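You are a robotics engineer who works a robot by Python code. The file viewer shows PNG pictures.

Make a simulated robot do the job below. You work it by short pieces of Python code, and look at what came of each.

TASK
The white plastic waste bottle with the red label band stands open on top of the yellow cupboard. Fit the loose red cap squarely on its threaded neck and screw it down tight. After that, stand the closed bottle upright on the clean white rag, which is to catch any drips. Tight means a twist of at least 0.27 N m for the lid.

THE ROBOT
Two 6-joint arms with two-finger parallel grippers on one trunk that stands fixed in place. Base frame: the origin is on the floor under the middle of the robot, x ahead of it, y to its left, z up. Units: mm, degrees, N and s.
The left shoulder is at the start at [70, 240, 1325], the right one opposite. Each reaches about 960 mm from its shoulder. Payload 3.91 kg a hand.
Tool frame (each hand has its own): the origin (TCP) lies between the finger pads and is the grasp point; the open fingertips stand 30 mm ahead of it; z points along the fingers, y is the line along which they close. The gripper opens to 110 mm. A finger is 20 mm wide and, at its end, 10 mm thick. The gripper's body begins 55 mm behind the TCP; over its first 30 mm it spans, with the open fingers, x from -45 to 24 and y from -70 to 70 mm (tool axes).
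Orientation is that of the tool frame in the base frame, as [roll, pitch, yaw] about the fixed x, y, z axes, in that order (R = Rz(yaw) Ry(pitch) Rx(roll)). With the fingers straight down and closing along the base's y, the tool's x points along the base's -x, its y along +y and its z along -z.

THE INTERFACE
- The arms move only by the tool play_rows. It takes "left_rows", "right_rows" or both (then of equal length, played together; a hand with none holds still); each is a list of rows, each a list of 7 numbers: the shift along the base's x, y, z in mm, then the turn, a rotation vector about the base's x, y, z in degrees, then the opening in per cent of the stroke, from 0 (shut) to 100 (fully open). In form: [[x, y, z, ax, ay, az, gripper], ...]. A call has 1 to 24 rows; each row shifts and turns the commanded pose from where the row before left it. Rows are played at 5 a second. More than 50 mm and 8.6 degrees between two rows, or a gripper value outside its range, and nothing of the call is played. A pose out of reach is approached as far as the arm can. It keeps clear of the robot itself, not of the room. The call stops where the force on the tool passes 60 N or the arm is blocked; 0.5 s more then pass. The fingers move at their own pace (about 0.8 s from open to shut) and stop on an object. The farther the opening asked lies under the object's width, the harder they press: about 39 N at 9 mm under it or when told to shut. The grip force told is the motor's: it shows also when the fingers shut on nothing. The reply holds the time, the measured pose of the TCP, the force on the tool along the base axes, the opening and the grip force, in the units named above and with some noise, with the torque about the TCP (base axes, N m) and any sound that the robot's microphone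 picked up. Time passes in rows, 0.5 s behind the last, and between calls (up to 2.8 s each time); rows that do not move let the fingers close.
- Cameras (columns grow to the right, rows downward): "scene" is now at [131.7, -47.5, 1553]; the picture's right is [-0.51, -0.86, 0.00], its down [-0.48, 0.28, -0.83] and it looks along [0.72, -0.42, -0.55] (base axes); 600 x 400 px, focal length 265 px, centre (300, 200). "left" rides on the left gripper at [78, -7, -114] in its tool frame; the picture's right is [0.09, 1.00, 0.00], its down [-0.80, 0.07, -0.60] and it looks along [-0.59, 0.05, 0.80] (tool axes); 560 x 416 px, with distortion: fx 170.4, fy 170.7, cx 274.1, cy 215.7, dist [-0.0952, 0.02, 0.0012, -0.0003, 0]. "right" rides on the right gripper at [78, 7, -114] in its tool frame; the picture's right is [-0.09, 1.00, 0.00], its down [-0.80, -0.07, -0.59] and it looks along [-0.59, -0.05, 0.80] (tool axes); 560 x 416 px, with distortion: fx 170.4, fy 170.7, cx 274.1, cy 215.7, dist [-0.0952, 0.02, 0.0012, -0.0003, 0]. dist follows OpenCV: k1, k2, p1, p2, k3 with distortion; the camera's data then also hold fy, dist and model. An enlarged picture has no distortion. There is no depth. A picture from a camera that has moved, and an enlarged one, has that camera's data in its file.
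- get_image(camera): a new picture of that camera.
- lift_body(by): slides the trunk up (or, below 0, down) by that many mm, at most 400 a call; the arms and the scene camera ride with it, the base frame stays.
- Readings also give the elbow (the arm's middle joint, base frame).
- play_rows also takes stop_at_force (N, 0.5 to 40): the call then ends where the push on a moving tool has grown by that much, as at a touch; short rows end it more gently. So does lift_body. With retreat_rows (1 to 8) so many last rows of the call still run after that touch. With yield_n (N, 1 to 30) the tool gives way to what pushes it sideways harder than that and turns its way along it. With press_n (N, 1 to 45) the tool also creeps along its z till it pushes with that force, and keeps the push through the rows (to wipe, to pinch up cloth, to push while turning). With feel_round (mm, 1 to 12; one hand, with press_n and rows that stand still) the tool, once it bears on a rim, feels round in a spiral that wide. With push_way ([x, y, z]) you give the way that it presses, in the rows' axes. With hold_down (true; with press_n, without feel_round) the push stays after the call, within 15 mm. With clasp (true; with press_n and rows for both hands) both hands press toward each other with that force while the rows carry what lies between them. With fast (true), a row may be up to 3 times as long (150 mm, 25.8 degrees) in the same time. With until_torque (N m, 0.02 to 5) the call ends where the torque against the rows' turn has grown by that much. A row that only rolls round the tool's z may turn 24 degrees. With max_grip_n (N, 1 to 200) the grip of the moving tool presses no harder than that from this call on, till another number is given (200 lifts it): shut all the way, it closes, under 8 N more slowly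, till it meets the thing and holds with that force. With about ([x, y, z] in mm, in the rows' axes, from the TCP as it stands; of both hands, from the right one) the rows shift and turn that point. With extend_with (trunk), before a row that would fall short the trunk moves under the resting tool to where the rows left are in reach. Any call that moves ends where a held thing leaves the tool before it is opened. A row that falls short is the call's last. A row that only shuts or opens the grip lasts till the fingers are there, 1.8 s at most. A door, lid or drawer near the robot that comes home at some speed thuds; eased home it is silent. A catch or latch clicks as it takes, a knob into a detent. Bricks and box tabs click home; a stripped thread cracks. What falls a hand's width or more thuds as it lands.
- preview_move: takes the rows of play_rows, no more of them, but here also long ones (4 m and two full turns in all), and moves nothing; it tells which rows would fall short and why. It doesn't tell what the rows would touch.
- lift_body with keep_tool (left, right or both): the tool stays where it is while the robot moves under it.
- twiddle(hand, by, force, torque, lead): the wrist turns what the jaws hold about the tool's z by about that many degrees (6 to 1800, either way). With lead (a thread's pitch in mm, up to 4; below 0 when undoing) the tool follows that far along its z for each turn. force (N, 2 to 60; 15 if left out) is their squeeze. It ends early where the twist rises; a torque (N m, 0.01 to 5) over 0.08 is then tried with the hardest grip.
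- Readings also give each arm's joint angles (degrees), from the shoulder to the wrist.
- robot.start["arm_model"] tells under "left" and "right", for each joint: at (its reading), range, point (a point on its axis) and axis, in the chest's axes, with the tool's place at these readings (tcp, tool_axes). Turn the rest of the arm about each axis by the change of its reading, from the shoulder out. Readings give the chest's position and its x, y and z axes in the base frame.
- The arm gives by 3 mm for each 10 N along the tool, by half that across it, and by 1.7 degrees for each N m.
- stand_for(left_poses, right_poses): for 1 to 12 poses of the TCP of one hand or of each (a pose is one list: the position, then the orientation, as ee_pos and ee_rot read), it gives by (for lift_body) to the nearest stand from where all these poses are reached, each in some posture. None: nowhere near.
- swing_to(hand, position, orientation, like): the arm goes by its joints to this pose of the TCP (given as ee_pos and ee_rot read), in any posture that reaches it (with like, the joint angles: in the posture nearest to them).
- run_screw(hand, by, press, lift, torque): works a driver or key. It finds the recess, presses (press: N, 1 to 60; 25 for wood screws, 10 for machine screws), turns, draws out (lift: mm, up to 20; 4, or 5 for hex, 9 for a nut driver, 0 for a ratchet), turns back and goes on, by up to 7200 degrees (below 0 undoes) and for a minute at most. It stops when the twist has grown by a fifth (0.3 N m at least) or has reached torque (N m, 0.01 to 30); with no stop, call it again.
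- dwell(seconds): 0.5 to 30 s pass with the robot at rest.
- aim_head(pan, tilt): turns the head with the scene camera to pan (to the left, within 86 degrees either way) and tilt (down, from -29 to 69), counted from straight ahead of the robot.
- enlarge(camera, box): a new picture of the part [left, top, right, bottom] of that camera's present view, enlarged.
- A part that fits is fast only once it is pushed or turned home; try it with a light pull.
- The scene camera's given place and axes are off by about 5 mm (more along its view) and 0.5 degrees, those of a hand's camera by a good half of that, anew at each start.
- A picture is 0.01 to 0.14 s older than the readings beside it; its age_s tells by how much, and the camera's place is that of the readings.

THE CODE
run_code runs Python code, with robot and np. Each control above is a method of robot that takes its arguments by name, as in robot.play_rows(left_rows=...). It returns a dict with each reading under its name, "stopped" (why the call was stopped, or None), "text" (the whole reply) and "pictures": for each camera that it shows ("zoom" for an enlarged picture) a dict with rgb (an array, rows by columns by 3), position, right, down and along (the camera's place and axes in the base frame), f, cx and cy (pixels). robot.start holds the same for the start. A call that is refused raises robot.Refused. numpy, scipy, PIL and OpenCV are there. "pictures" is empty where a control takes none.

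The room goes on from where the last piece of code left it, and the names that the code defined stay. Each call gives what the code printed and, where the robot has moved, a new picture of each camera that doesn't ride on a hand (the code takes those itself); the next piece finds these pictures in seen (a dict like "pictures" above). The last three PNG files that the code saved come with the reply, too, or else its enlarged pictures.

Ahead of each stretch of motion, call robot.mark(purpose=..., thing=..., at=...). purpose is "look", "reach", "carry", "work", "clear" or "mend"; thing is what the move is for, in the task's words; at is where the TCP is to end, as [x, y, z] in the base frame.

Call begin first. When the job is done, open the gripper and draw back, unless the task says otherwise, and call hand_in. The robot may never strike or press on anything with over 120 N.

Request:
begin()

```text
The code runs in /workdir/runs/start0.
t: 0.0
left_ee_pos: [450.6, 378.6, 1213.1]
left_ee_rot: [179.9, -0.2, 180.0]
left_ft_force: [-0.5, 0.9, 0.4]
left_moment: [-0.07, 0.01, 0.01]
left_finger_gap: 110.1
left_finger_force: 0.1
left_joint angles: [-17.8, 144.1, 0.0, 122.0, 131.4, -48.1, 24.7]
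left_elbow: [188.9, 479.9, 1632.6]
right_ee_pos: [285.7, -411.8, 1338.1]
right_ee_rot: [-180.0, -0.2, -179.8]
right_ft_force: [-0.4, 0.5, -0.3]
right_moment: [-0.03, 0.01, -0.02]
right_finger_gap: 109.9
right_finger_force: 0.1
right_joint angles: [36.0, 103.5, 0.0, 133.7, -55.4, 107.1, -135.4]
right_elbow: [29.7, -639.2, 1411.8]
trunk travel left (down, up): [-820.0, 120.0]
chest position: [1.5, 1.0, 1323.1]
chest axes: [[1.0, 0.0, -0.0017], [0.0, 1.0, 0.0005], [0.0017, -0.0005, 1.0]]
head pan, tilt: [-30.6, 33.5]
at 0 s; pictures: scene
```

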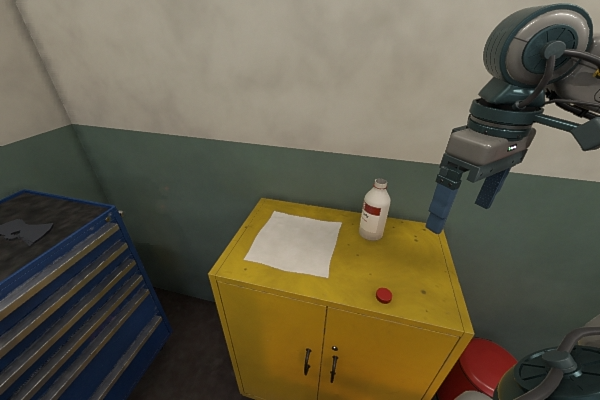

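```python
import json
from PIL import Image
s=robot.start
print({k:v for k,v in s.items() if k not in('pictures','text')})
for k,p in s['pictures'].items(): print(k,{a:b for a,b in p.items() if a!='rgb'})
def save(p,name,scale=1):
    im=Image.fromarray(np.asarray(p['rgb']).astype(np.uint8))
    if scale!=1: im=im.resize((int(im.width*scale),int(im.height*scale)),Image.LANCZOS)
    im.save(name)
z1=robot.enlarge(camera='scene',box=[330,170,420,250])
z2=robot.enlarge(camera='scene',box=[350,270,420,320])
z3=robot.enlarge(camera='scene',box=[190,160,490,360])
for z in (z1,z2,z3):
    p=z['pictures']['zoom'];print(p['rgb'].shape,{a:b for a,b in p.items() if a!='rgb'})
```

```text
{'stopped': None, 't': 0.0, 'left_ee_pos': [450.6, 378.6, 1213.1], 'left_ee_rot': [179.9, -0.2, 180.0], 'left_ft_force': [-0.5, 0.9, 0.4], 'left_moment': [-0.07, 0.01, 0.01], 'left_finger_gap': 110.1, 'left_finger_force': 0.1, 'left_joint angles': [-17.8, 144.1, 0.0, 122.0, 131.4, -48.1, 24.7], 'left_elbow': [188.9, 479.9, 1632.6], 'right_ee_pos': [285.7, -411.8, 1338.1], 'right_ee_rot': [-180.0, -0.2, -179.8], 'right_ft_force': [-0.4, 0.5, -0.3], 'right_moment': [-0.03, 0.01, -0.02], 'right_finger_gap': 109.9, 'right_finger_force': 0.1, 'right_joint angles': [36.0, 103.5, 0.0, 133.7, -55.4, 107.1, -135.4], 'right_elbow': [29.7, -639.2, 1411.8], 'trunk travel left (down, up)': [-820.0, 120.0], 'chest position': [1.5, 1.0, 1323.1], 'chest axes': [[1.0, 0.0, -0.0017], [0.0, 1.0, 0.0005], [0.0017, -0.0005, 1.0]], 'head pan, tilt': [-30.6, 33.5], 'arm_model': {'left': {'at': [-17.76, 144.13, 0.0, 122.02, 131.4, -48.06, 24.69], 'range': [[-66.0, 170.0], [-23.0, 147.0], [0.0, 0.0], [2.0, 144.0], [-164.0, 164.0], [-115.0, 115.0], [-172.0, 172.0]], 'point': [[67.7, 166.4, 0.7], [67.7, 240.6, 0.7], [98.0,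 312.7, 95.6], [187.6, 481.0, 311.1], [279.9, 455.1, 244.2], [445.8, 379.0, 81.0], [445.9, 379.0, 26.0]], 'axis': [[0.0, -1.0, 0.0005], [0.9529, -0.0001, -0.3034], [0.0, 0.0, 0.0], [-0.1778, 0.81, -0.5588], [-0.6776, 0.311, 0.6665], [-0.4177, -0.9086, -0.0007], [-0.0025, 0.0004, 1.0]], 'slides': [False, False, False, False, False, False, False], 'tcp': [446.2, 378.9, -109.0], 'tool_axes': [[-1.0, 0.0001, -0.0025], [0.0001, 1.0, -0.0004], [0.0025, -0.0004, -1.0]]}, 'right': {'at': [35.95, 103.48, 0.0, 133.74, -55.41, 107.08, -135.35], 'range': [[-66.0, 170.0], [-23.0, 147.0], [0.0, 0.0], [2.0, 144.0], [-164.0, 164.0], [-115.0, 115.0], [-172.0, 172.0]], 'point': [[67.7, -165.2, 0.9], [67.7, -239.4, 0.9], [50.8, -359.0, 24.1], [27.7, -638.1, 90.1], [115.1, -574.6, 134.9], [281.3, -410.0, 207.0], [281.3, -410.0, 152.0]], 'axis': [[0.0, -1.0, 0.0005], [-0.8085, -0.0003, -0.5885], [0.0, 0.0, 0.0], [-0.5723, 0.2334, 0.7861], [0.6789, 0.6725, 0.2946], [-0.7035, 0.7107, -0.001], [0.0014, -0.0001, -1.0]], 'slides': [False, False, False, False, False, False, False], 'tcp': [281.5, -410.0, 17.0], 'tool_axes': [[-1.0, -0.0011, -0.0014], [-0.0011, 1.0, -0.0001], [0.0014, -0.0001, -1.0]]}}}
scene {'position': array([ 131.7,  -47.5, 1553. ]), 'right': array([-5.095e-01, -8.605e-01,  5.000e-04]), 'down': array([-0.476 ,  0.2814, -0.8332]), 'along': array([ 0.7168, -0.4248, -0.553 ]), 'f': 265.2, 'cx': 300.0, 'cy': 200.0, 'age_s': 0.03}
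right {'position': array([ 208.1, -404.8, 1454.6]), 'right': array([8.680e-02, 9.962e-01, 9.000e-04]), 'down': array([ 0.8028, -0.0705,  0.5921]), 'along': array([ 0.5899, -0.0507, -0.8059]), 'f': 170.4, 'cx': 274.1, 'cy': 215.7, 'fy': 170.7, 'dist': array([-0.0952,  0.02  ,  0.0012, -0.0003,  0.    ]), 'model': 'radial', 'age_s': 0.024}
left {'position': array([ 371.4,  372.1, 1327.4]), 'right': array([-8.640e-02,  9.962e-01,  3.000e-04]), 'down': array([0.8017, 0.0693, 0.5937]), 'along': array([ 0.5915,  0.0516, -0.8047]), 'f': 170.4, 'cx': 274.1, 'cy': 215.7, 'fy': 170.7, 'dist': array([-0.0952,  0.02  ,  0.0012, -0.0003,  0.    ]), 'model': 'radial', 'age_s': 0.035}
(400, 600, 3) {'position': array([ 131.7,  -47.5, 1553. ]), 'right': array([-5.095e-01, -8.605e-01,  5.000e-04]), 'down': array([-0.476 ,  0.2814, -0.8332]), 'along': array([ 0.7168, -0.4248, -0.553 ]), 'f': 1326.1, 'cx': -75.0, 'cy': 150.0, 'age_s': 0.03}
(400, 600, 3) {'position': array([ 131.7,  -47.5, 1553. ]), 'right': array([-5.095e-01, -8.605e-01,  5.000e-04]), 'down': array([-0.476 ,  0.2814, -0.8332]), 'along': array([ 0.7168, -0.4248, -0.553 ]), 'f': 2121.8, 'cx': -380.0, 'cy': -560.0, 'age_s': 0.03}
(400, 600, 3) {'position': array([ 131.7,  -47.5, 1553. ]), 'right': array([-5.095e-01, -8.605e-01,  5.000e-04]), 'down': array([-0.476 ,  0.2814, -0.8332]), 'along': array([ 0.7168, -0.4248, -0.553 ]), 'f': 530.4, 'cx': 220.0, 'cy': 80.0, 'age_s': 0.03}
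at 0 s; pictures: 002_zoom.png, 003_zoom.png, 004_zoom.png
```

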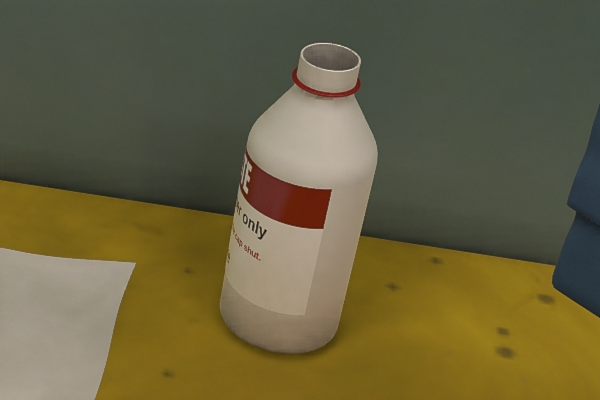

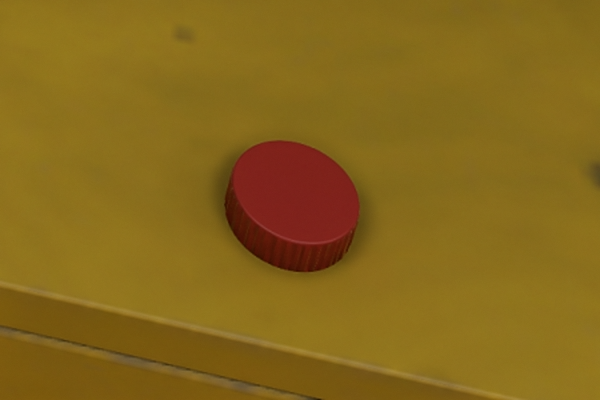

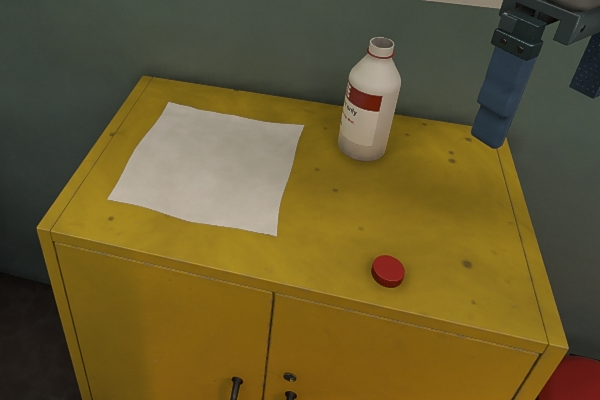

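```python
R0=robot.get_image(camera='right')['pictures']['right']
L0=robot.get_image(camera='left')['pictures']['left']
S0=robot.get_image(camera='scene')['pictures']['scene']
save(R0,'r.png',2);save(L0,'l.png',2);save(S0,'s.png',2)
```

```text
at 0 s; pictures: r.png, l.png, s.png
```

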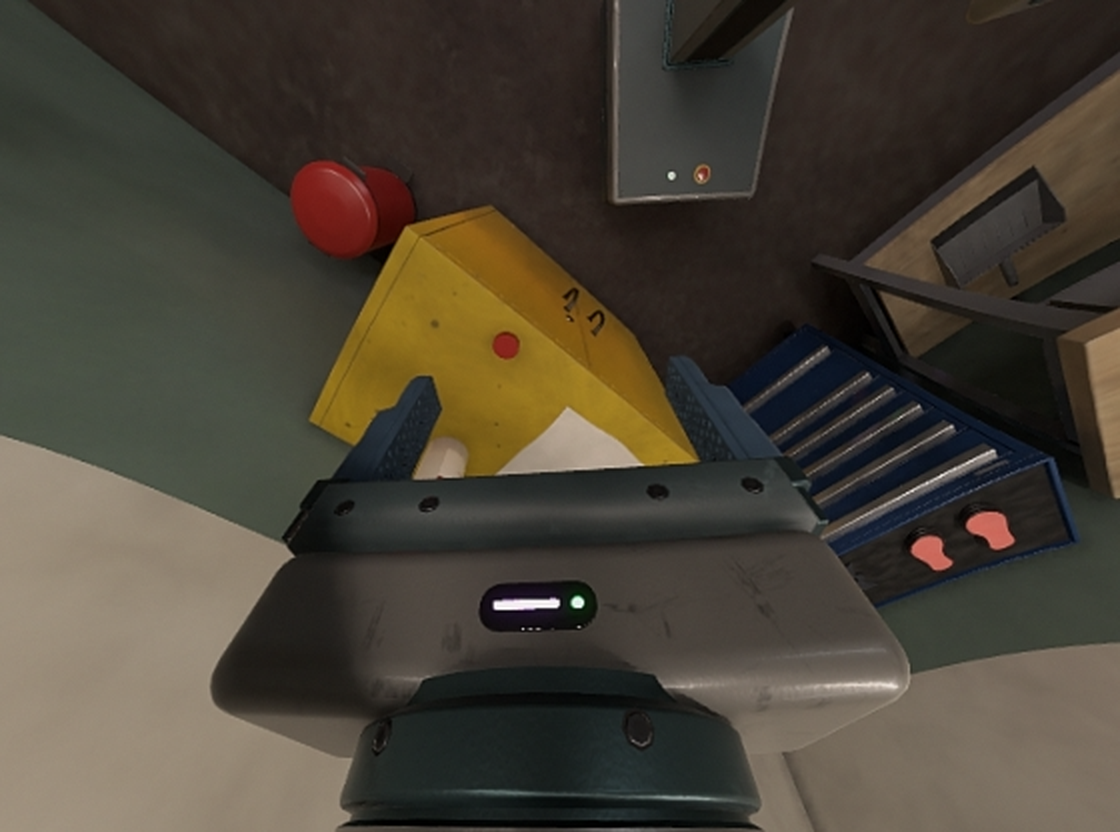

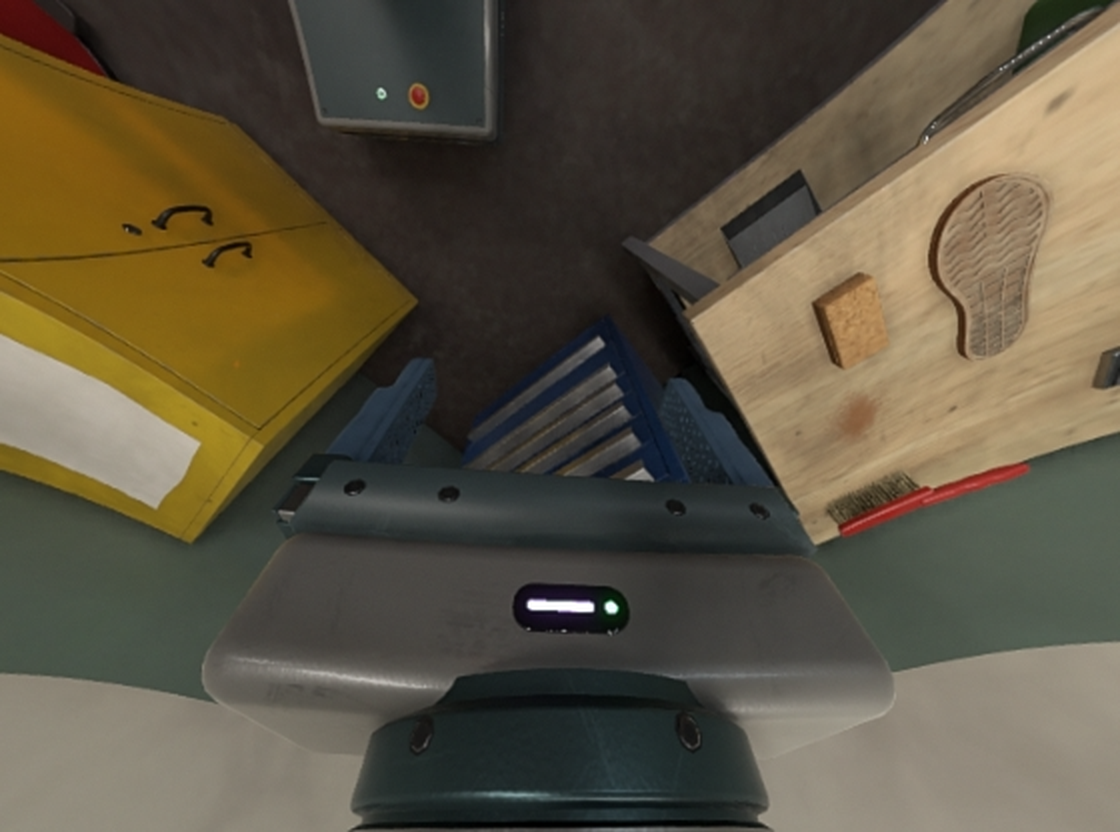

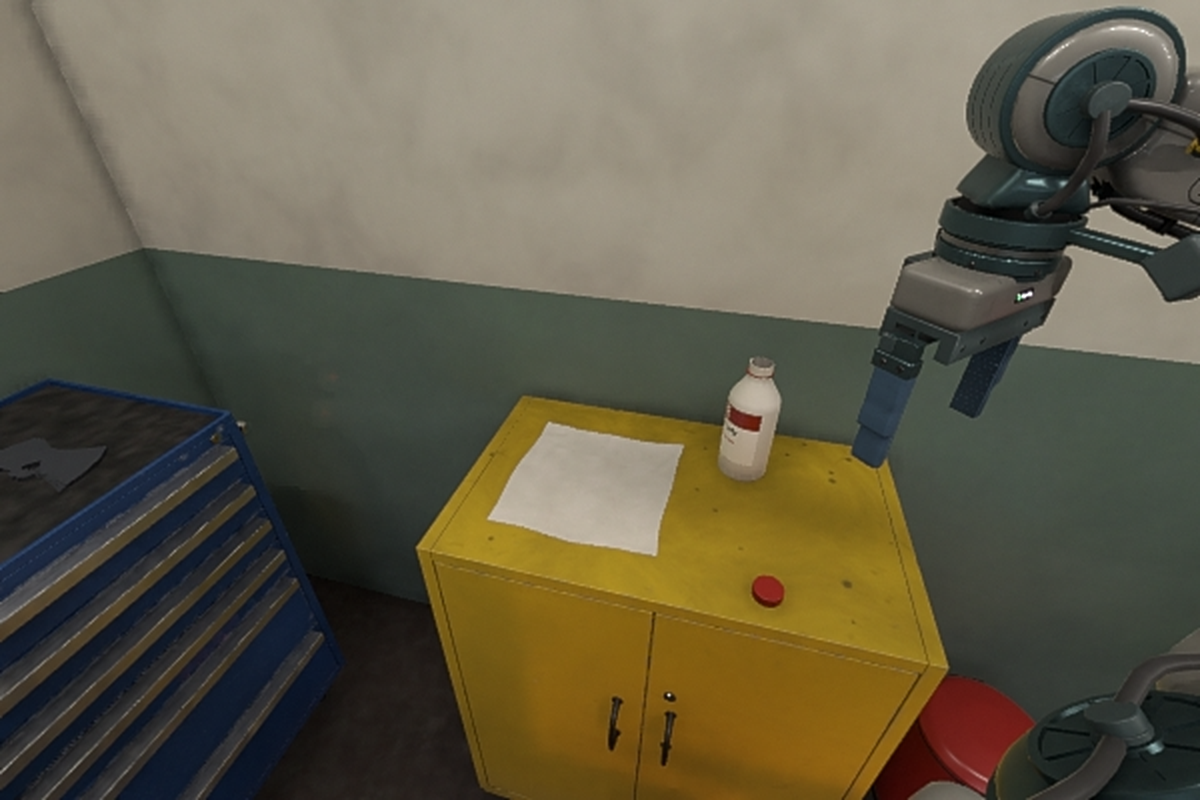

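```python
import cv2
from scipy.spatial.transform import Rotation as Rot
from scipy.optimize import least_squares
np.set_printoptions(precision=2,suppress=True)
def ray(p,u,v):
    fx=p['f'];fy=p.get('fy',fx)
    if p.get('dist') is not None:
        K=np.array([[fx,0,p['cx']],[0,fy,p['cy']],[0,0,1.]])
        x,y=cv2.undistortPointsIter(np.array([[[u,v]]],float),K,np.array(p['dist'],float),None,None,(3,100,1e-9))[0,0]
    else: x,y=(u-p['cx'])/fx,(v-p['cy'])/fy
    d=x*np.array(p['right'])+y*np.array(p['down'])+np.array(p['along'])
    return np.array(p['position'],float),d/np.linalg.norm(d)
def proj(p,X):
    X=np.atleast_2d(X)-np.array(p['position'])
    c=np.stack([X@p['right'],X@p['down'],X@p['along']],1)
    x=c[:,0]/c[:,2];y=c[:,1]/c[:,2]
    if p.get('dist') is not None:
        k1,k2,p1,p2,k3=p['dist'];r2=x*x+y*y;k=1+k1*r2+k2*r2**2+k3*r2**3
        x,y=x*k+2*p1*x*y+p2*(r2+2*x*x),y*k+p1*(r2+2*y*y)+2*p2*x*y
    return np.stack([p['f']*x+p['cx'],p.get('fy',p['f'])*y+p['cy']],1)
def tri(*rs):
    A=np.zeros((3,3));b=np.zeros(3)
    for o,d in rs:
        M=np.eye(3)-np.outer(d,d);A+=M;b+=M@o
    X=np.linalg.solve(A,b)
    return X,[round(float(np.linalg.norm(np.cross(X-o,d))),1) for o,d in rs]
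def onz(p,u,v,z):
    o,d=ray(p,u,v);return o+d*(z-o[2])/d[2]
Z1,Z2,Z3=[z['pictures']['zoom'] for z in (z1,z2,z3)]
print('cap top',tri(ray(Z2,295,192),ray(R0,506.5/2,346/2)))
print('FR corner',tri(ray(Z3,568,348),ray(R0,405/2,226/2)))
print('BR corner',tri(ray(S0,886/2,458/2),ray(R0,309/2,420/2)))
print('FL corner',tri(ray(Z3,37,228),ray(L0,262/2,441/2)))
print('BL corner',tri(ray(Z3,143,75),ray(L0,191/2,543/2)))
print('rag FR',tri(ray(Z3,276,236),ray(R0,568/2,407/2)))
print('rag FL',tri(ray(Z3,108,198),ray(L0,201/2,442/2)))
print('rag BL',tri(ray(Z3,169,102),ray(L0,157/2,509/2)))
ZR=robot.enlarge(camera='right',box=[190,150,310,240])['pictures']['zoom']
```

```text
cap top (array([ 417.44, -491.22,  924.48]), [0.3, 0.3])
FR corner (array([ 227.16, -613.84,  901.95]), [0.5, 0.5])
BR corner (array([ 539.23, -932.52,  891.93]), [6.1, 6.1])
FL corner (array([754.88, -87.91, 899.99]), [6.0, 6.0])
BL corner (array([1083.8 , -410.12,  898.63]), [1.3, 1.3])
rag FR (array([ 553.86, -396.9 ,  908.91]), [0.0, 0.0])
rag FL (array([ 764.13, -206.74,  899.09]), [2.7, 2.7])
rag BL (array([ 961.84, -415.21,  898.84]), [0.3, 0.3])
at 0 s; pictures: 008_zoom.png
```

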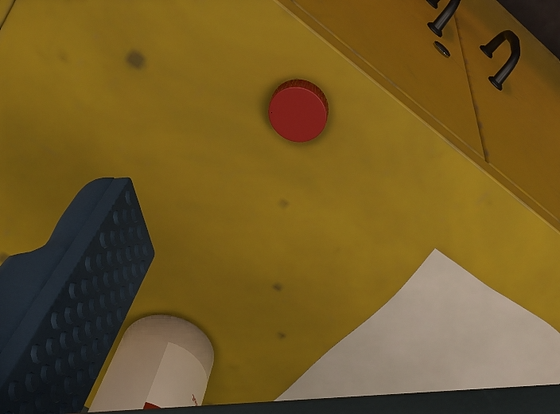

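```python
print('cap top',tri(ray(Z2,295,192),ray(ZR,298,114.5)))
print('rag FR',tri(ray(Z3,276,236),ray(ZR,436,249)))
print('spot',tri(ray(Z3,467,264),ray(ZR,136,60)))
print('spot',tri(ray(Z2,183,34),ray(ZR,284,203)))
print('spot',tri(ray(Z1,168,374),ray(ZR,281,336)))
print('spot',tri(ray(Z3,335,190),ray(ZR,277,287)))
for z in (900,905):
    print(z,'rag',[onz(Z3,u,v,z) for u,v in [(108,198),(169,102),(304,125),(276,236)]])
    print('top',[onz(Z3,u,v,z) for u,v in [(37,228),(143,75),(568,348)]])
    print('bottle base', [onz(Z1,u,v,z) for u,v in [(219,312),(340,325),(278,353)]])
ZB=robot.enlarge(camera='scene',box=[345,172,405,244])['pictures']['zoom']
ZN=robot.enlarge(camera='scene',box=[361,173,401,200])['pictures']['zoom']
save(ZB,'zb.png',2);save(ZN,'zn.png',2);save(Z2,'zc.png',2)
print(ZB['rgb'].shape,ZB['f'],ZN['f'])
```

```text
cap top (array([ 419.19, -492.8 ,  922.39]), [0.4, 0.4])
rag FR (array([ 554.57, -397.53,  907.72]), [0.0, 0.0])
spot (array([ 373.46, -605.44,  907.82]), [0.8, 0.8])
spot (array([ 499.42, -518.68,  908.05]), [0.1, 0.1])
spot (array([ 637.16, -545.47,  907.27]), [0.0, 0.0])
spot (array([ 582.78, -539.44,  907.16]), [0.6, 0.6])
900 rag [array([ 767.03, -207.1 ,  900.  ]), array([ 960.77, -414.66,  900.  ]), array([ 755.5 , -610.02,  900.  ]), array([ 559.67, -401.73,  900.  ])]
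top [array([763.18, -88.55, 900.  ]), array([1084.16, -409.84,  900.  ]), array([ 226.93, -615.68,  900.  ])]
bottle base [array([ 676.  , -627.21,  900.  ]), array([ 618.93, -694.75,  900.  ]), array([ 619.53, -633.68,  900.  ])]
905 rag [array([ 762.17, -205.88,  905.  ]), array([ 954.42, -411.84,  905.  ]), array([ 750.72, -605.71,  905.  ]), array([ 556.39, -399.01,  905.  ])]
top [array([758.34, -88.23, 905.  ]), array([1076.87, -407.06,  905.  ]), array([ 226.2 , -611.33,  905.  ])]
bottle base [array([ 671.83, -622.77,  905.  ]), array([ 615.2 , -689.79,  905.  ]), array([ 615.79, -629.19,  905.  ])]
(400, 600, 3) 1473.5 3929.2
at 0 s; pictures: zb.png, zn.png, zc.png
```

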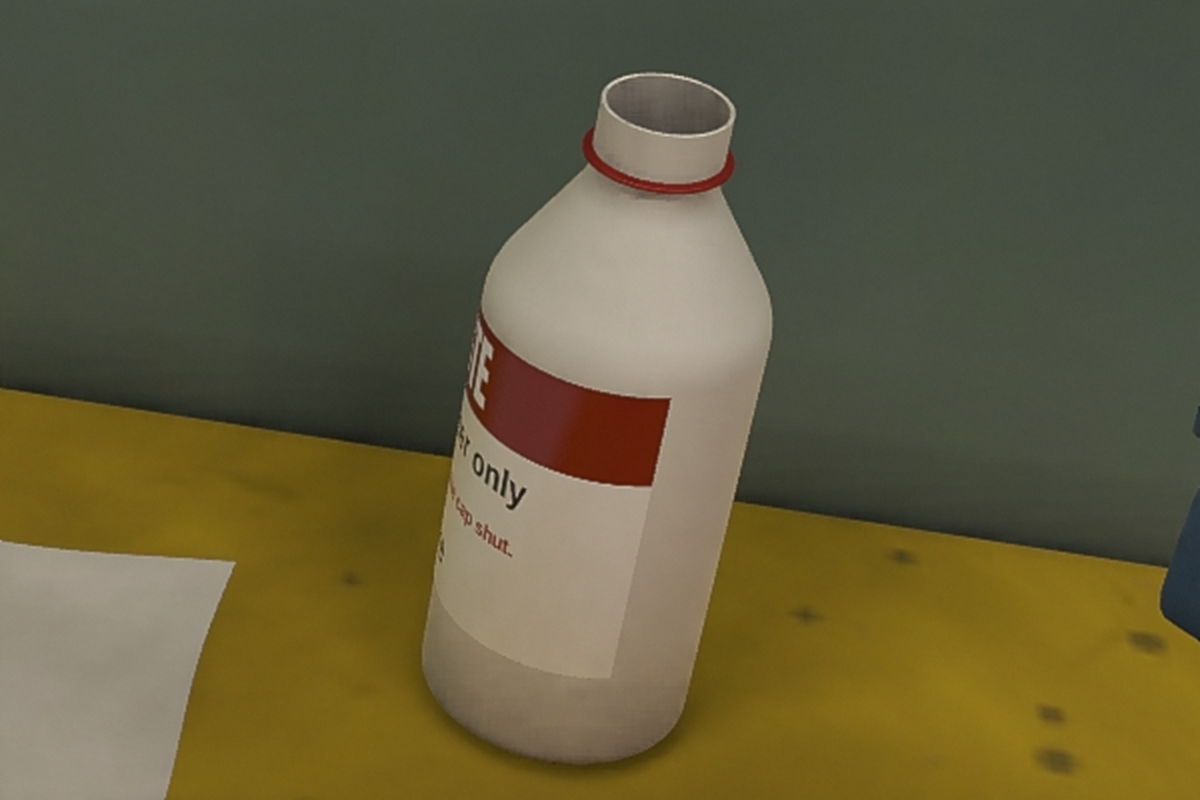

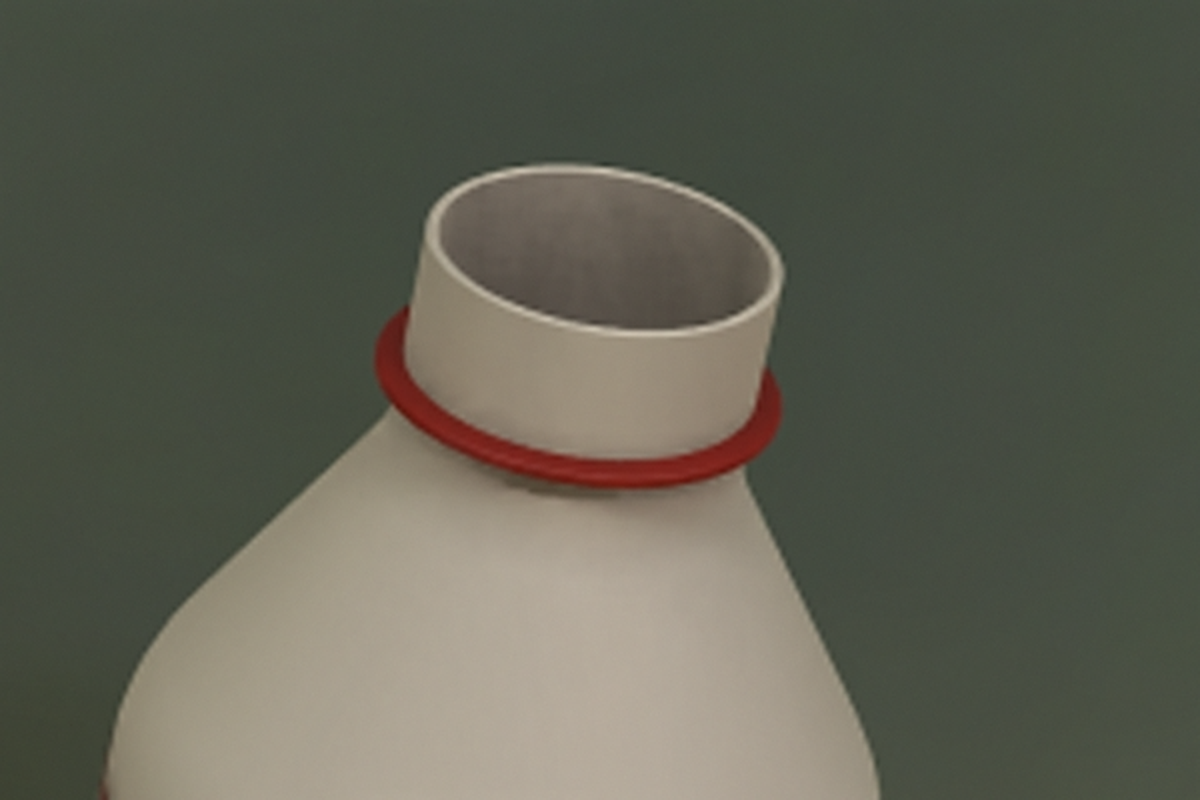

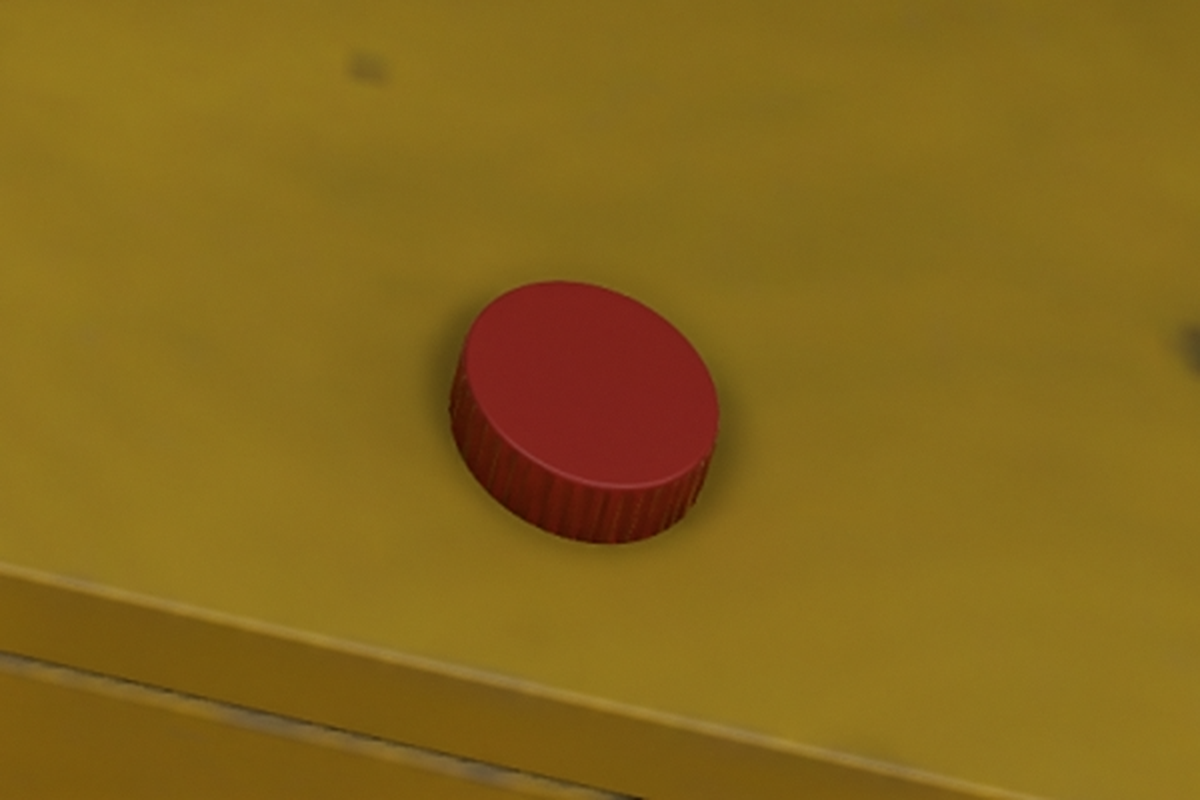

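```python
def fitc(P):
    P=np.array(P)[:,:2]
    A=np.c_[2*P,np.ones(len(P))];s=np.linalg.lstsq(A,(P**2).sum(1),rcond=None)[0]
    r=np.sqrt(s[2]+s[0]**2+s[1]**2)
    return s[:2],round(r,2),np.round(np.linalg.norm(P-s[:2],axis=1)-r,1)
def circ(p,pts,z,sc=2): return fitc([onz(p,(u+.5)/sc-.5,(v+.5)/sc-.5,z) for u,v in pts])
zt=906
base=[(424,675),(445,712),(490,746),(540,762),(590,765),(640,753),(675,727)]
print('base',circ(ZB,base,zt+2))
print('base R',circ(ZR,[(125,333),(140,319),(160,314),(185,319),(205,335),(214,355)],zt+2,1))
neck=[(425,232),(450,191),(500,170),(560,163),(650,175),(730,207),(775,245),(784,277),(760,315),(700,335),(630,337),(550,323),(480,295),(440,265)]
for z in (1100,1110,1120,1130): print(z,circ(ZN,neck,z))
ring=[(375,355),(395,405),(450,447),(530,478),(620,489),(700,481),(760,452),(782,410)]
for z in (1090,1100,1110): print('ring',z,circ(ZN,ring,z))
top=[(466,350),(490,305),(560,281),(640,303),(700,358),(718,415),(690,468),(625,488),(550,468),(490,420)]
for z in (920,922,924):print('cap',z,circ(Z2,top,z))
bot=[(450,410),(465,462),(510,511),(560,536),(610,544),(665,531),(700,498)]
print('capbot',circ(Z2,bot,zt))
lab=[(482,315),(500,345),(550,378),(610,396),(669,398)]
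for z in (1020,1030,1040,1050):print('lab',z,circ(ZB,lab,z))
```

```text
base (array([ 644.02, -654.84]), np.float64(41.99), array([-0. , -0.3,  0.4,  0.2, -0.2, -0.5,  0.3]))
base R (array([ 643.74, -653.1 ]), np.float64(41.74), array([ 0. , -0.4,  0.4,  0.4, -0.9,  0.4]))
1100 (array([ 676.24, -696.01]), np.float64(20.37), array([ 0. , -0.1,  0.1,  0.4,  0. , -0.3, -0.2, -0.2,  0.3,  0.3,  0. ,
       -0.2, -0.2,  0. ]))
1110 (array([ 664.22, -681.69]), np.float64(19.92), array([ 0. , -0.1,  0.1,  0.4,  0. , -0.3, -0.2, -0.2,  0.3,  0.3,  0. ,
       -0.2, -0.2,  0. ]))
1120 (array([ 652.2 , -667.37]), np.float64(19.47), array([ 0. , -0.1,  0.1,  0.4,  0. , -0.3, -0.2, -0.2,  0.3,  0.3,  0. ,
       -0.2, -0.2,  0. ]))
1130 (array([ 640.18, -653.06]), np.float64(19.02), array([ 0. , -0.1,  0.1,  0.3,  0. , -0.3, -0.2, -0.1,  0.3,  0.3,  0. ,
       -0.2, -0.2,  0. ]))
ring 1090 (array([ 666.4 , -684.23]), np.float64(22.76), array([ 0.2, -0.2, -0.2,  0.2,  0.1, -0. , -0.2,  0.1]))
ring 1100 (array([ 654.85, -670.48]), np.float64(22.27), array([ 0.2, -0.2, -0.2,  0.2,  0.1, -0. , -0.2,  0.1]))
ring 1110 (array([ 643.3 , -656.73]), np.float64(21.78), array([ 0.2, -0.2, -0.2,  0.2,  0.1, -0. , -0.2,  0.1]))
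cap 920 (array([ 420.12, -494.93]), np.float64(21.35), array([ 0.2, -0. ,  0.1, -0.1, -0.2,  0.1,  0.1,  0.1, -0.2, -0.1]))
cap 922 (array([ 419.21, -493.52]), np.float64(21.28), array([ 0.2, -0. ,  0.1, -0.1, -0.2,  0.1,  0.1,  0.1, -0.2, -0.1]))
cap 924 (array([ 418.29, -492.1 ]), np.float64(21.21), array([ 0.2, -0. ,  0.1, -0.1, -0.2,  0.1,  0.1,  0.1, -0.2, -0.1]))
capbot (array([ 419.68, -494.53]), np.float64(22.08), array([-0. , -0. ,  0.1,  0. , -0. , -0.1,  0.1]))
lab 1020 (array([ 676.62, -692.42]), np.float64(43.57), array([ 0.1, -0.1, -0.1,  0.3, -0.1]))
lab 1030 (array([ 666.4 , -680.32]), np.float64(42.75), array([ 0.1, -0.1, -0.1,  0.3, -0.1]))
lab 1040 (array([ 656.17, -668.22]), np.float64(41.94), array([ 0.1, -0.1, -0.1,  0.3, -0.1]))
lab 1050 (array([ 645.95, -656.12]), np.float64(41.12), array([ 0.1, -0.1, -0.1,  0.3, -0.1]))
at 0 s; pictures: none, as the robot has not moved
```

```python
B=np.array([644,-656.]);C=np.array([419.4,-493.8])
w=[onz(R0,u/2,v/2,0) for u,v in [(20,16),(150,113),(280,205)]]
print(w)
w2=[onz(S0,u/2,v/2,0) for u,v in [(320,578),(425,602)]];print(w2)
n=np.array([0.70,-0.714])
print('wall from bottle',[(x[:2]-B)@n for x in w+w2])
def plane(p,a,b):
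    o,d1=ray(p,*a);_,d2=ray(p,*b);m=np.cross(d1,d2);return o,m/np.linalg.norm(m)
o,m=plane(S0,(150/2,248/2),(870/2,328/2))
for p,uv in [(R0,(0,436/2)),(R0,(280/2,542/2)),(L0,(0,653/2)),(L0,(210/2,701/2))]:
    a,d=ray(p,*uv);X=a+d*((o-a)@m)/(d@m);print(X,(X[:2]-B)@n)
AM=s['arm_model']
def fk(hand,q,chest=np.array([1.5,1,1323.1])):
    M=AM[hand];Rr=np.eye(3);t=np.zeros(3);pts=[]
    for i in range(7):
        ax=np.array(M['axis'][i]);pt=np.array(M['point'][i]);pts.append(Rr@pt+t+chest)
        if np.linalg.norm(ax)<.5: continue
        Ri=Rot.from_rotvec(ax/np.linalg.norm(ax)*np.radians(q[i]-M['at'][i])).as_matrix()
        t=Rr@(pt-Ri@pt)+t;Rr=Rr@Ri
    return Rr@np.array(M['tcp'])+t+chest,Rr@np.array(M['tool_axes']).T,pts
def Rm(rpy):return Rot.from_euler('xyz',rpy,degrees=True).as_matrix()
def ik(hand,P,Rt,q0,chest=np.array([1.5,1,1323.1])):
    def f(q):
        p,R,_=fk(hand,q,chest);return np.r_[p-P,200*Rot.from_matrix(R@Rt.T).as_rotvec(),q[2]]
    r=least_squares(f,q0);return r.x,np.abs(r.fun).max()
q=np.array(s['right_joint angles'])
wp=[s['right_ee_pos'],[419,-494,1050],[419,-494,938],[450,-515,1100],[644,-656,1180],[644,-656,1140],[756,-406,1145]]
for a,b in zip(wp[:-1],wp[1:]):
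    for t in np.linspace(0,1,6)[1:]:
        q,e=ik('right',np.array(a)*(1-t)+np.array(b)*t,Rm([180,0,180]),q)
    print(b,q,round(e,2),fk('right',q)[2][3])
print(robot.stand_for(left_poses=[[644,-656,1010,0,90,-57]])['text'])
print(robot.stand_for(left_poses=[[644,-656,1010,180,-90,-57]])['text'])
print(robot.stand_for(right_poses=[[419,-494,938,180,0,180],[644,-656,1180,180,0,180],[644,-656,1135,180,0,180],[756,-406,1140,180,0,180]])['text'])
ZH=robot.enlarge(camera='scene',box=[400,0,600,240])['pictures']['zoom']
```

```text
[array([ -328.74, -1869.27,     0.  ]), array([ -167.42, -1711.22,     0.  ]), array([  123.82, -1414.93,     0.  ])]
[array([1671.91,  183.52,   -0.  ]), array([1387.01, -107.65,    0.  ])]
wall from bottle [np.float64(185.35795089914222), np.float64(185.4339712171809), np.float64(177.75267218641116), np.float64(120.11960523215254), np.float64(128.58540273247993)]
[  383.08 -1126.43  1138.56] 153.24773287628202
[ 583.01 -835.49 1170.09] 85.46051227257031
[1088.18 -530.58 1114.52] 221.38128457953493
[1257.79 -259.92 1148.76] 146.85115107539875
[419, -494, 1050] [  -1.02   72.94   -0.    116.48 -105.74   96.67 -154.58] 0.0 [  87.27 -630.41 1203.52]
[419, -494, 938] [  -4.86   56.94   -0.    110.11 -122.81   96.25 -163.14] 0.0 [  70.56 -582.1  1099.54]
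[450, -515, 1100] [  12.78   66.87    0.    110.8  -107.25  110.14 -159.63] 0.0 [ 124.64 -615.52 1171.6 ]
[644, -656, 1180] [  64.47   39.91   -0.     51.21 -161.45  119.86 -207.58] 0.0 [ 361.89 -501.47 1207.17]
[644, -656, 1140] [  60.12   40.11   -0.     51.78 -159.02  116.55 -206.44] 0.0 [ 351.4  -502.55 1185.74]
[756, -406, 1145] [  65.29   15.14   -0.     53.1  -172.82  119.06 -190.32] 0.0 [ 437.42 -345.5  1177.45]
by: None
by: None
by: 100.0
at 0 s; pictures: scene, 014_zoom.png
```

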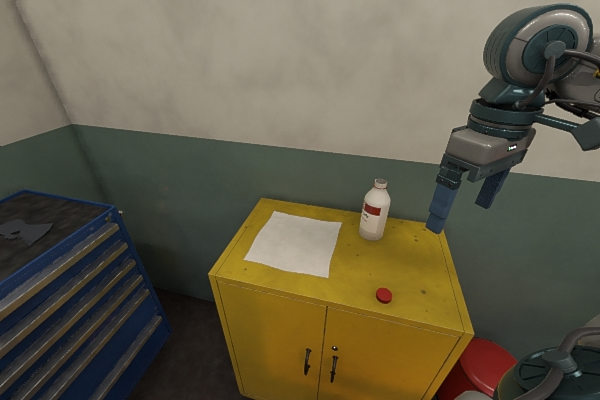

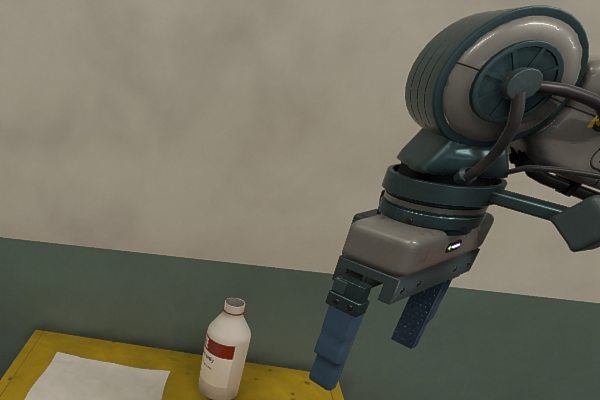

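```python
for up in (100,115):
    q=np.array(s['right_joint angles'])
    wp=[(s['right_ee_pos'],0),([419,-494,1020],0),([419,-494,938],0),([419,-494,938+up],up),([560,-595,1200],up),([644,-656,1220],up),([644,-656,1180],up),([644,-656,1145],up),([700,-530,1180],up),([756,-406,1180],up),([756,-406,1147],up),([730,-430,1147],up),([730,-430,1200],up),([710,-420,1147],up),([710,-420,1200],up),([600,-380,1220],up)]
    for (a,ua),(b,ub) in zip(wp[:-1],wp[1:]):
        for t in np.linspace(0,1,6)[1:]:
            ch=np.array([1.5,1,1323.1+ua*(1-t)+ub*t])
            q,e=ik('right',np.array(a)*(1-t)+np.array(b)*t,Rm([180,0,135]),q,ch)
        print(up,b,q,round(e,2),fk('right',q,ch)[2][3])
ZW=robot.enlarge(camera='right',box=[80,50,230,240])['pictures']['zoom']
ZL=robot.enlarge(camera='left',box=[60,120,250,300])['pictures']['zoom']
ZS=robot.enlarge(camera='scene',box=[130,180,310,330])['pictures']['zoom']
def gam(p,name,g=0.6,sc=2):
    save({'rgb':255*(np.asarray(p['rgb'])/255.)**g},name,sc)
gam(ZW,'a.png');gam(ZL,'b.png');gam(ZS,'c.png')
```

```text
100 [419, -494, 1020] [ -33.96  111.41    0.    115.25  -87.27   50.7  -104.15] 0.0 [ 169.13 -620.11 1437.26]
100 [419, -494, 938] [-53.9  123.09  -0.   110.11 -87.01  29.69 -99.49] 0.0 [ 261.6  -581.89 1440.24]
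100 [419, -494, 1038] [-53.9  123.09  -0.   110.11 -87.01  29.69 -99.49] 0.0 [ 261.6  -581.89 1540.24]
100 [560, -595, 1200] [ -44.63  131.89    0.     82.13  -43.04   50.99 -142.56] 0.0 [ 275.4  -543.57 1605.28]
100 [644, -656, 1220] [ -61.2   139.93    0.     51.72  -20.46   62.75 -161.67] 0.0 [ 353.5  -502.34 1558.25]
100 [644, -656, 1180] [ -65.67  140.19   -0.     50.98  -17.87   59.53 -162.91] 0.0 [ 364.15 -500.93 1536.2 ]
100 [644, -656, 1145] [ -70.01  140.65   -0.     49.59  -15.     57.13 -164.32] 0.0 [ 373.79 -498.38 1514.23]
100 [700, -530, 1180] [ -65.7   152.17   -0.     56.68  -13.43   55.92 -153.06] 0.0 [ 407.61 -429.85 1555.64]
100 [756, -406, 1180] [ -69.46  164.96   -0.     52.33   -6.17   57.82 -145.82] 0.0 [ 446.76 -344.79 1544.96]
100 [756, -406, 1147] [ -72.79  165.11   -0.     51.07   -5.27   55.81 -146.28] 0.0 [ 453.4  -343.82 1522.88]
100 [730, -430, 1147] [ -69.47  161.95    0.     57.9    -7.92   52.07 -147.07] 0.0 [ 441.04 -365.45 1542.72]
100 [730, -430, 1200] [ -64.14  161.7    -0.     59.46   -9.54   55.73 -146.15] 0.0 [ 427.92 -367.14 1576.49]
100 [710, -420, 1147] [ -66.38  161.79    0.     64.9    -9.68   48.17 -145.28] 0.0 [ 433.77 -366.57 1562.45]
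100 [710, -420, 1200] [ -60.97  161.52   -0.     66.34  -11.25   52.07 -144.31] 0.0 [ 418.58 -368.37 1595.9 ]
100 [600, -380, 1220] [ -45.88  159.09   -0.     95.28  -23.08   39.33 -132.07] 0.0 [ 357.61 -384.66 1676.86]
115 [419, -494, 1020] [ -33.96  111.41    0.    115.25  -87.27   50.7  -104.15] 0.0 [ 169.13 -620.11 1437.26]
115 [419, -494, 938] [-53.9  123.09  -0.   110.11 -87.01  29.69 -99.49] 0.0 [ 261.6  -581.89 1440.24]
115 [419, -494, 1053] [-53.9  123.09  -0.   110.11 -87.01  29.69 -99.49] 0.0 [ 261.6  -581.89 1555.24]
115 [560, -595, 1200] [ -46.59  132.1     0.     81.89  -42.37   49.25 -142.97] 0.0 [ 282.28 -542.6  1613.86]
115 [644, -656, 1220] [ -62.81  139.99   -0.     51.54  -19.57   61.49 -162.08] 0.0 [ 357.4  -502.   1565.34]
115 [644, -656, 1180] [ -67.48  140.36    0.     50.47  -16.71   58.45 -163.48] 0.0 [ 368.28 -499.98 1542.11]
115 [644, -656, 1145] [ -72.    140.92   -0.     48.77  -13.6    56.23 -165.01] 0.0 [ 377.86 -496.93 1518.98]
115 [700, -530, 1180] [ -67.31  152.28   -0.     56.22  -12.7    54.87 -153.46] 0.0 [ 411.51 -429.14 1561.27]
115 [756, -406, 1180] [ -70.94  165.02    0.     51.83   -5.78   56.86 -146.02] 0.0 [ 449.86 -344.41 1550.19]
115 [756, -406, 1147] [ -74.39  165.19   -0.     50.29   -4.81   55.02 -146.52] 0.0 [ 456.17 -343.24 1527.12]
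115 [730, -430, 1147] [ -71.09  162.06    0.     57.2    -7.36   51.19 -147.39] 0.0 [ 444.47 -364.72 1547.24]
115 [730, -430, 1200] [ -65.58  161.75   -0.     59.16   -9.14   54.61 -146.38] 0.0 [ 431.75 -366.81 1582.45]
115 [710, -420, 1147] [ -68.01  161.9    -0.     64.26   -9.12   47.21 -145.62] 0.0 [ 437.79 -365.79 1567.12]
115 [710, -420, 1200] [ -62.44  161.57   -0.     66.06  -10.87   50.89 -144.54] 0.0 [ 422.99 -368.01 1601.91]
115 [600, -380, 1220] [ -47.56  159.14    0.     95.15  -23.11   37.76 -132.04] 0.0 [ 364.98 -384.37 1683.38]
at 0 s; pictures: a.png, b.png, c.png
```

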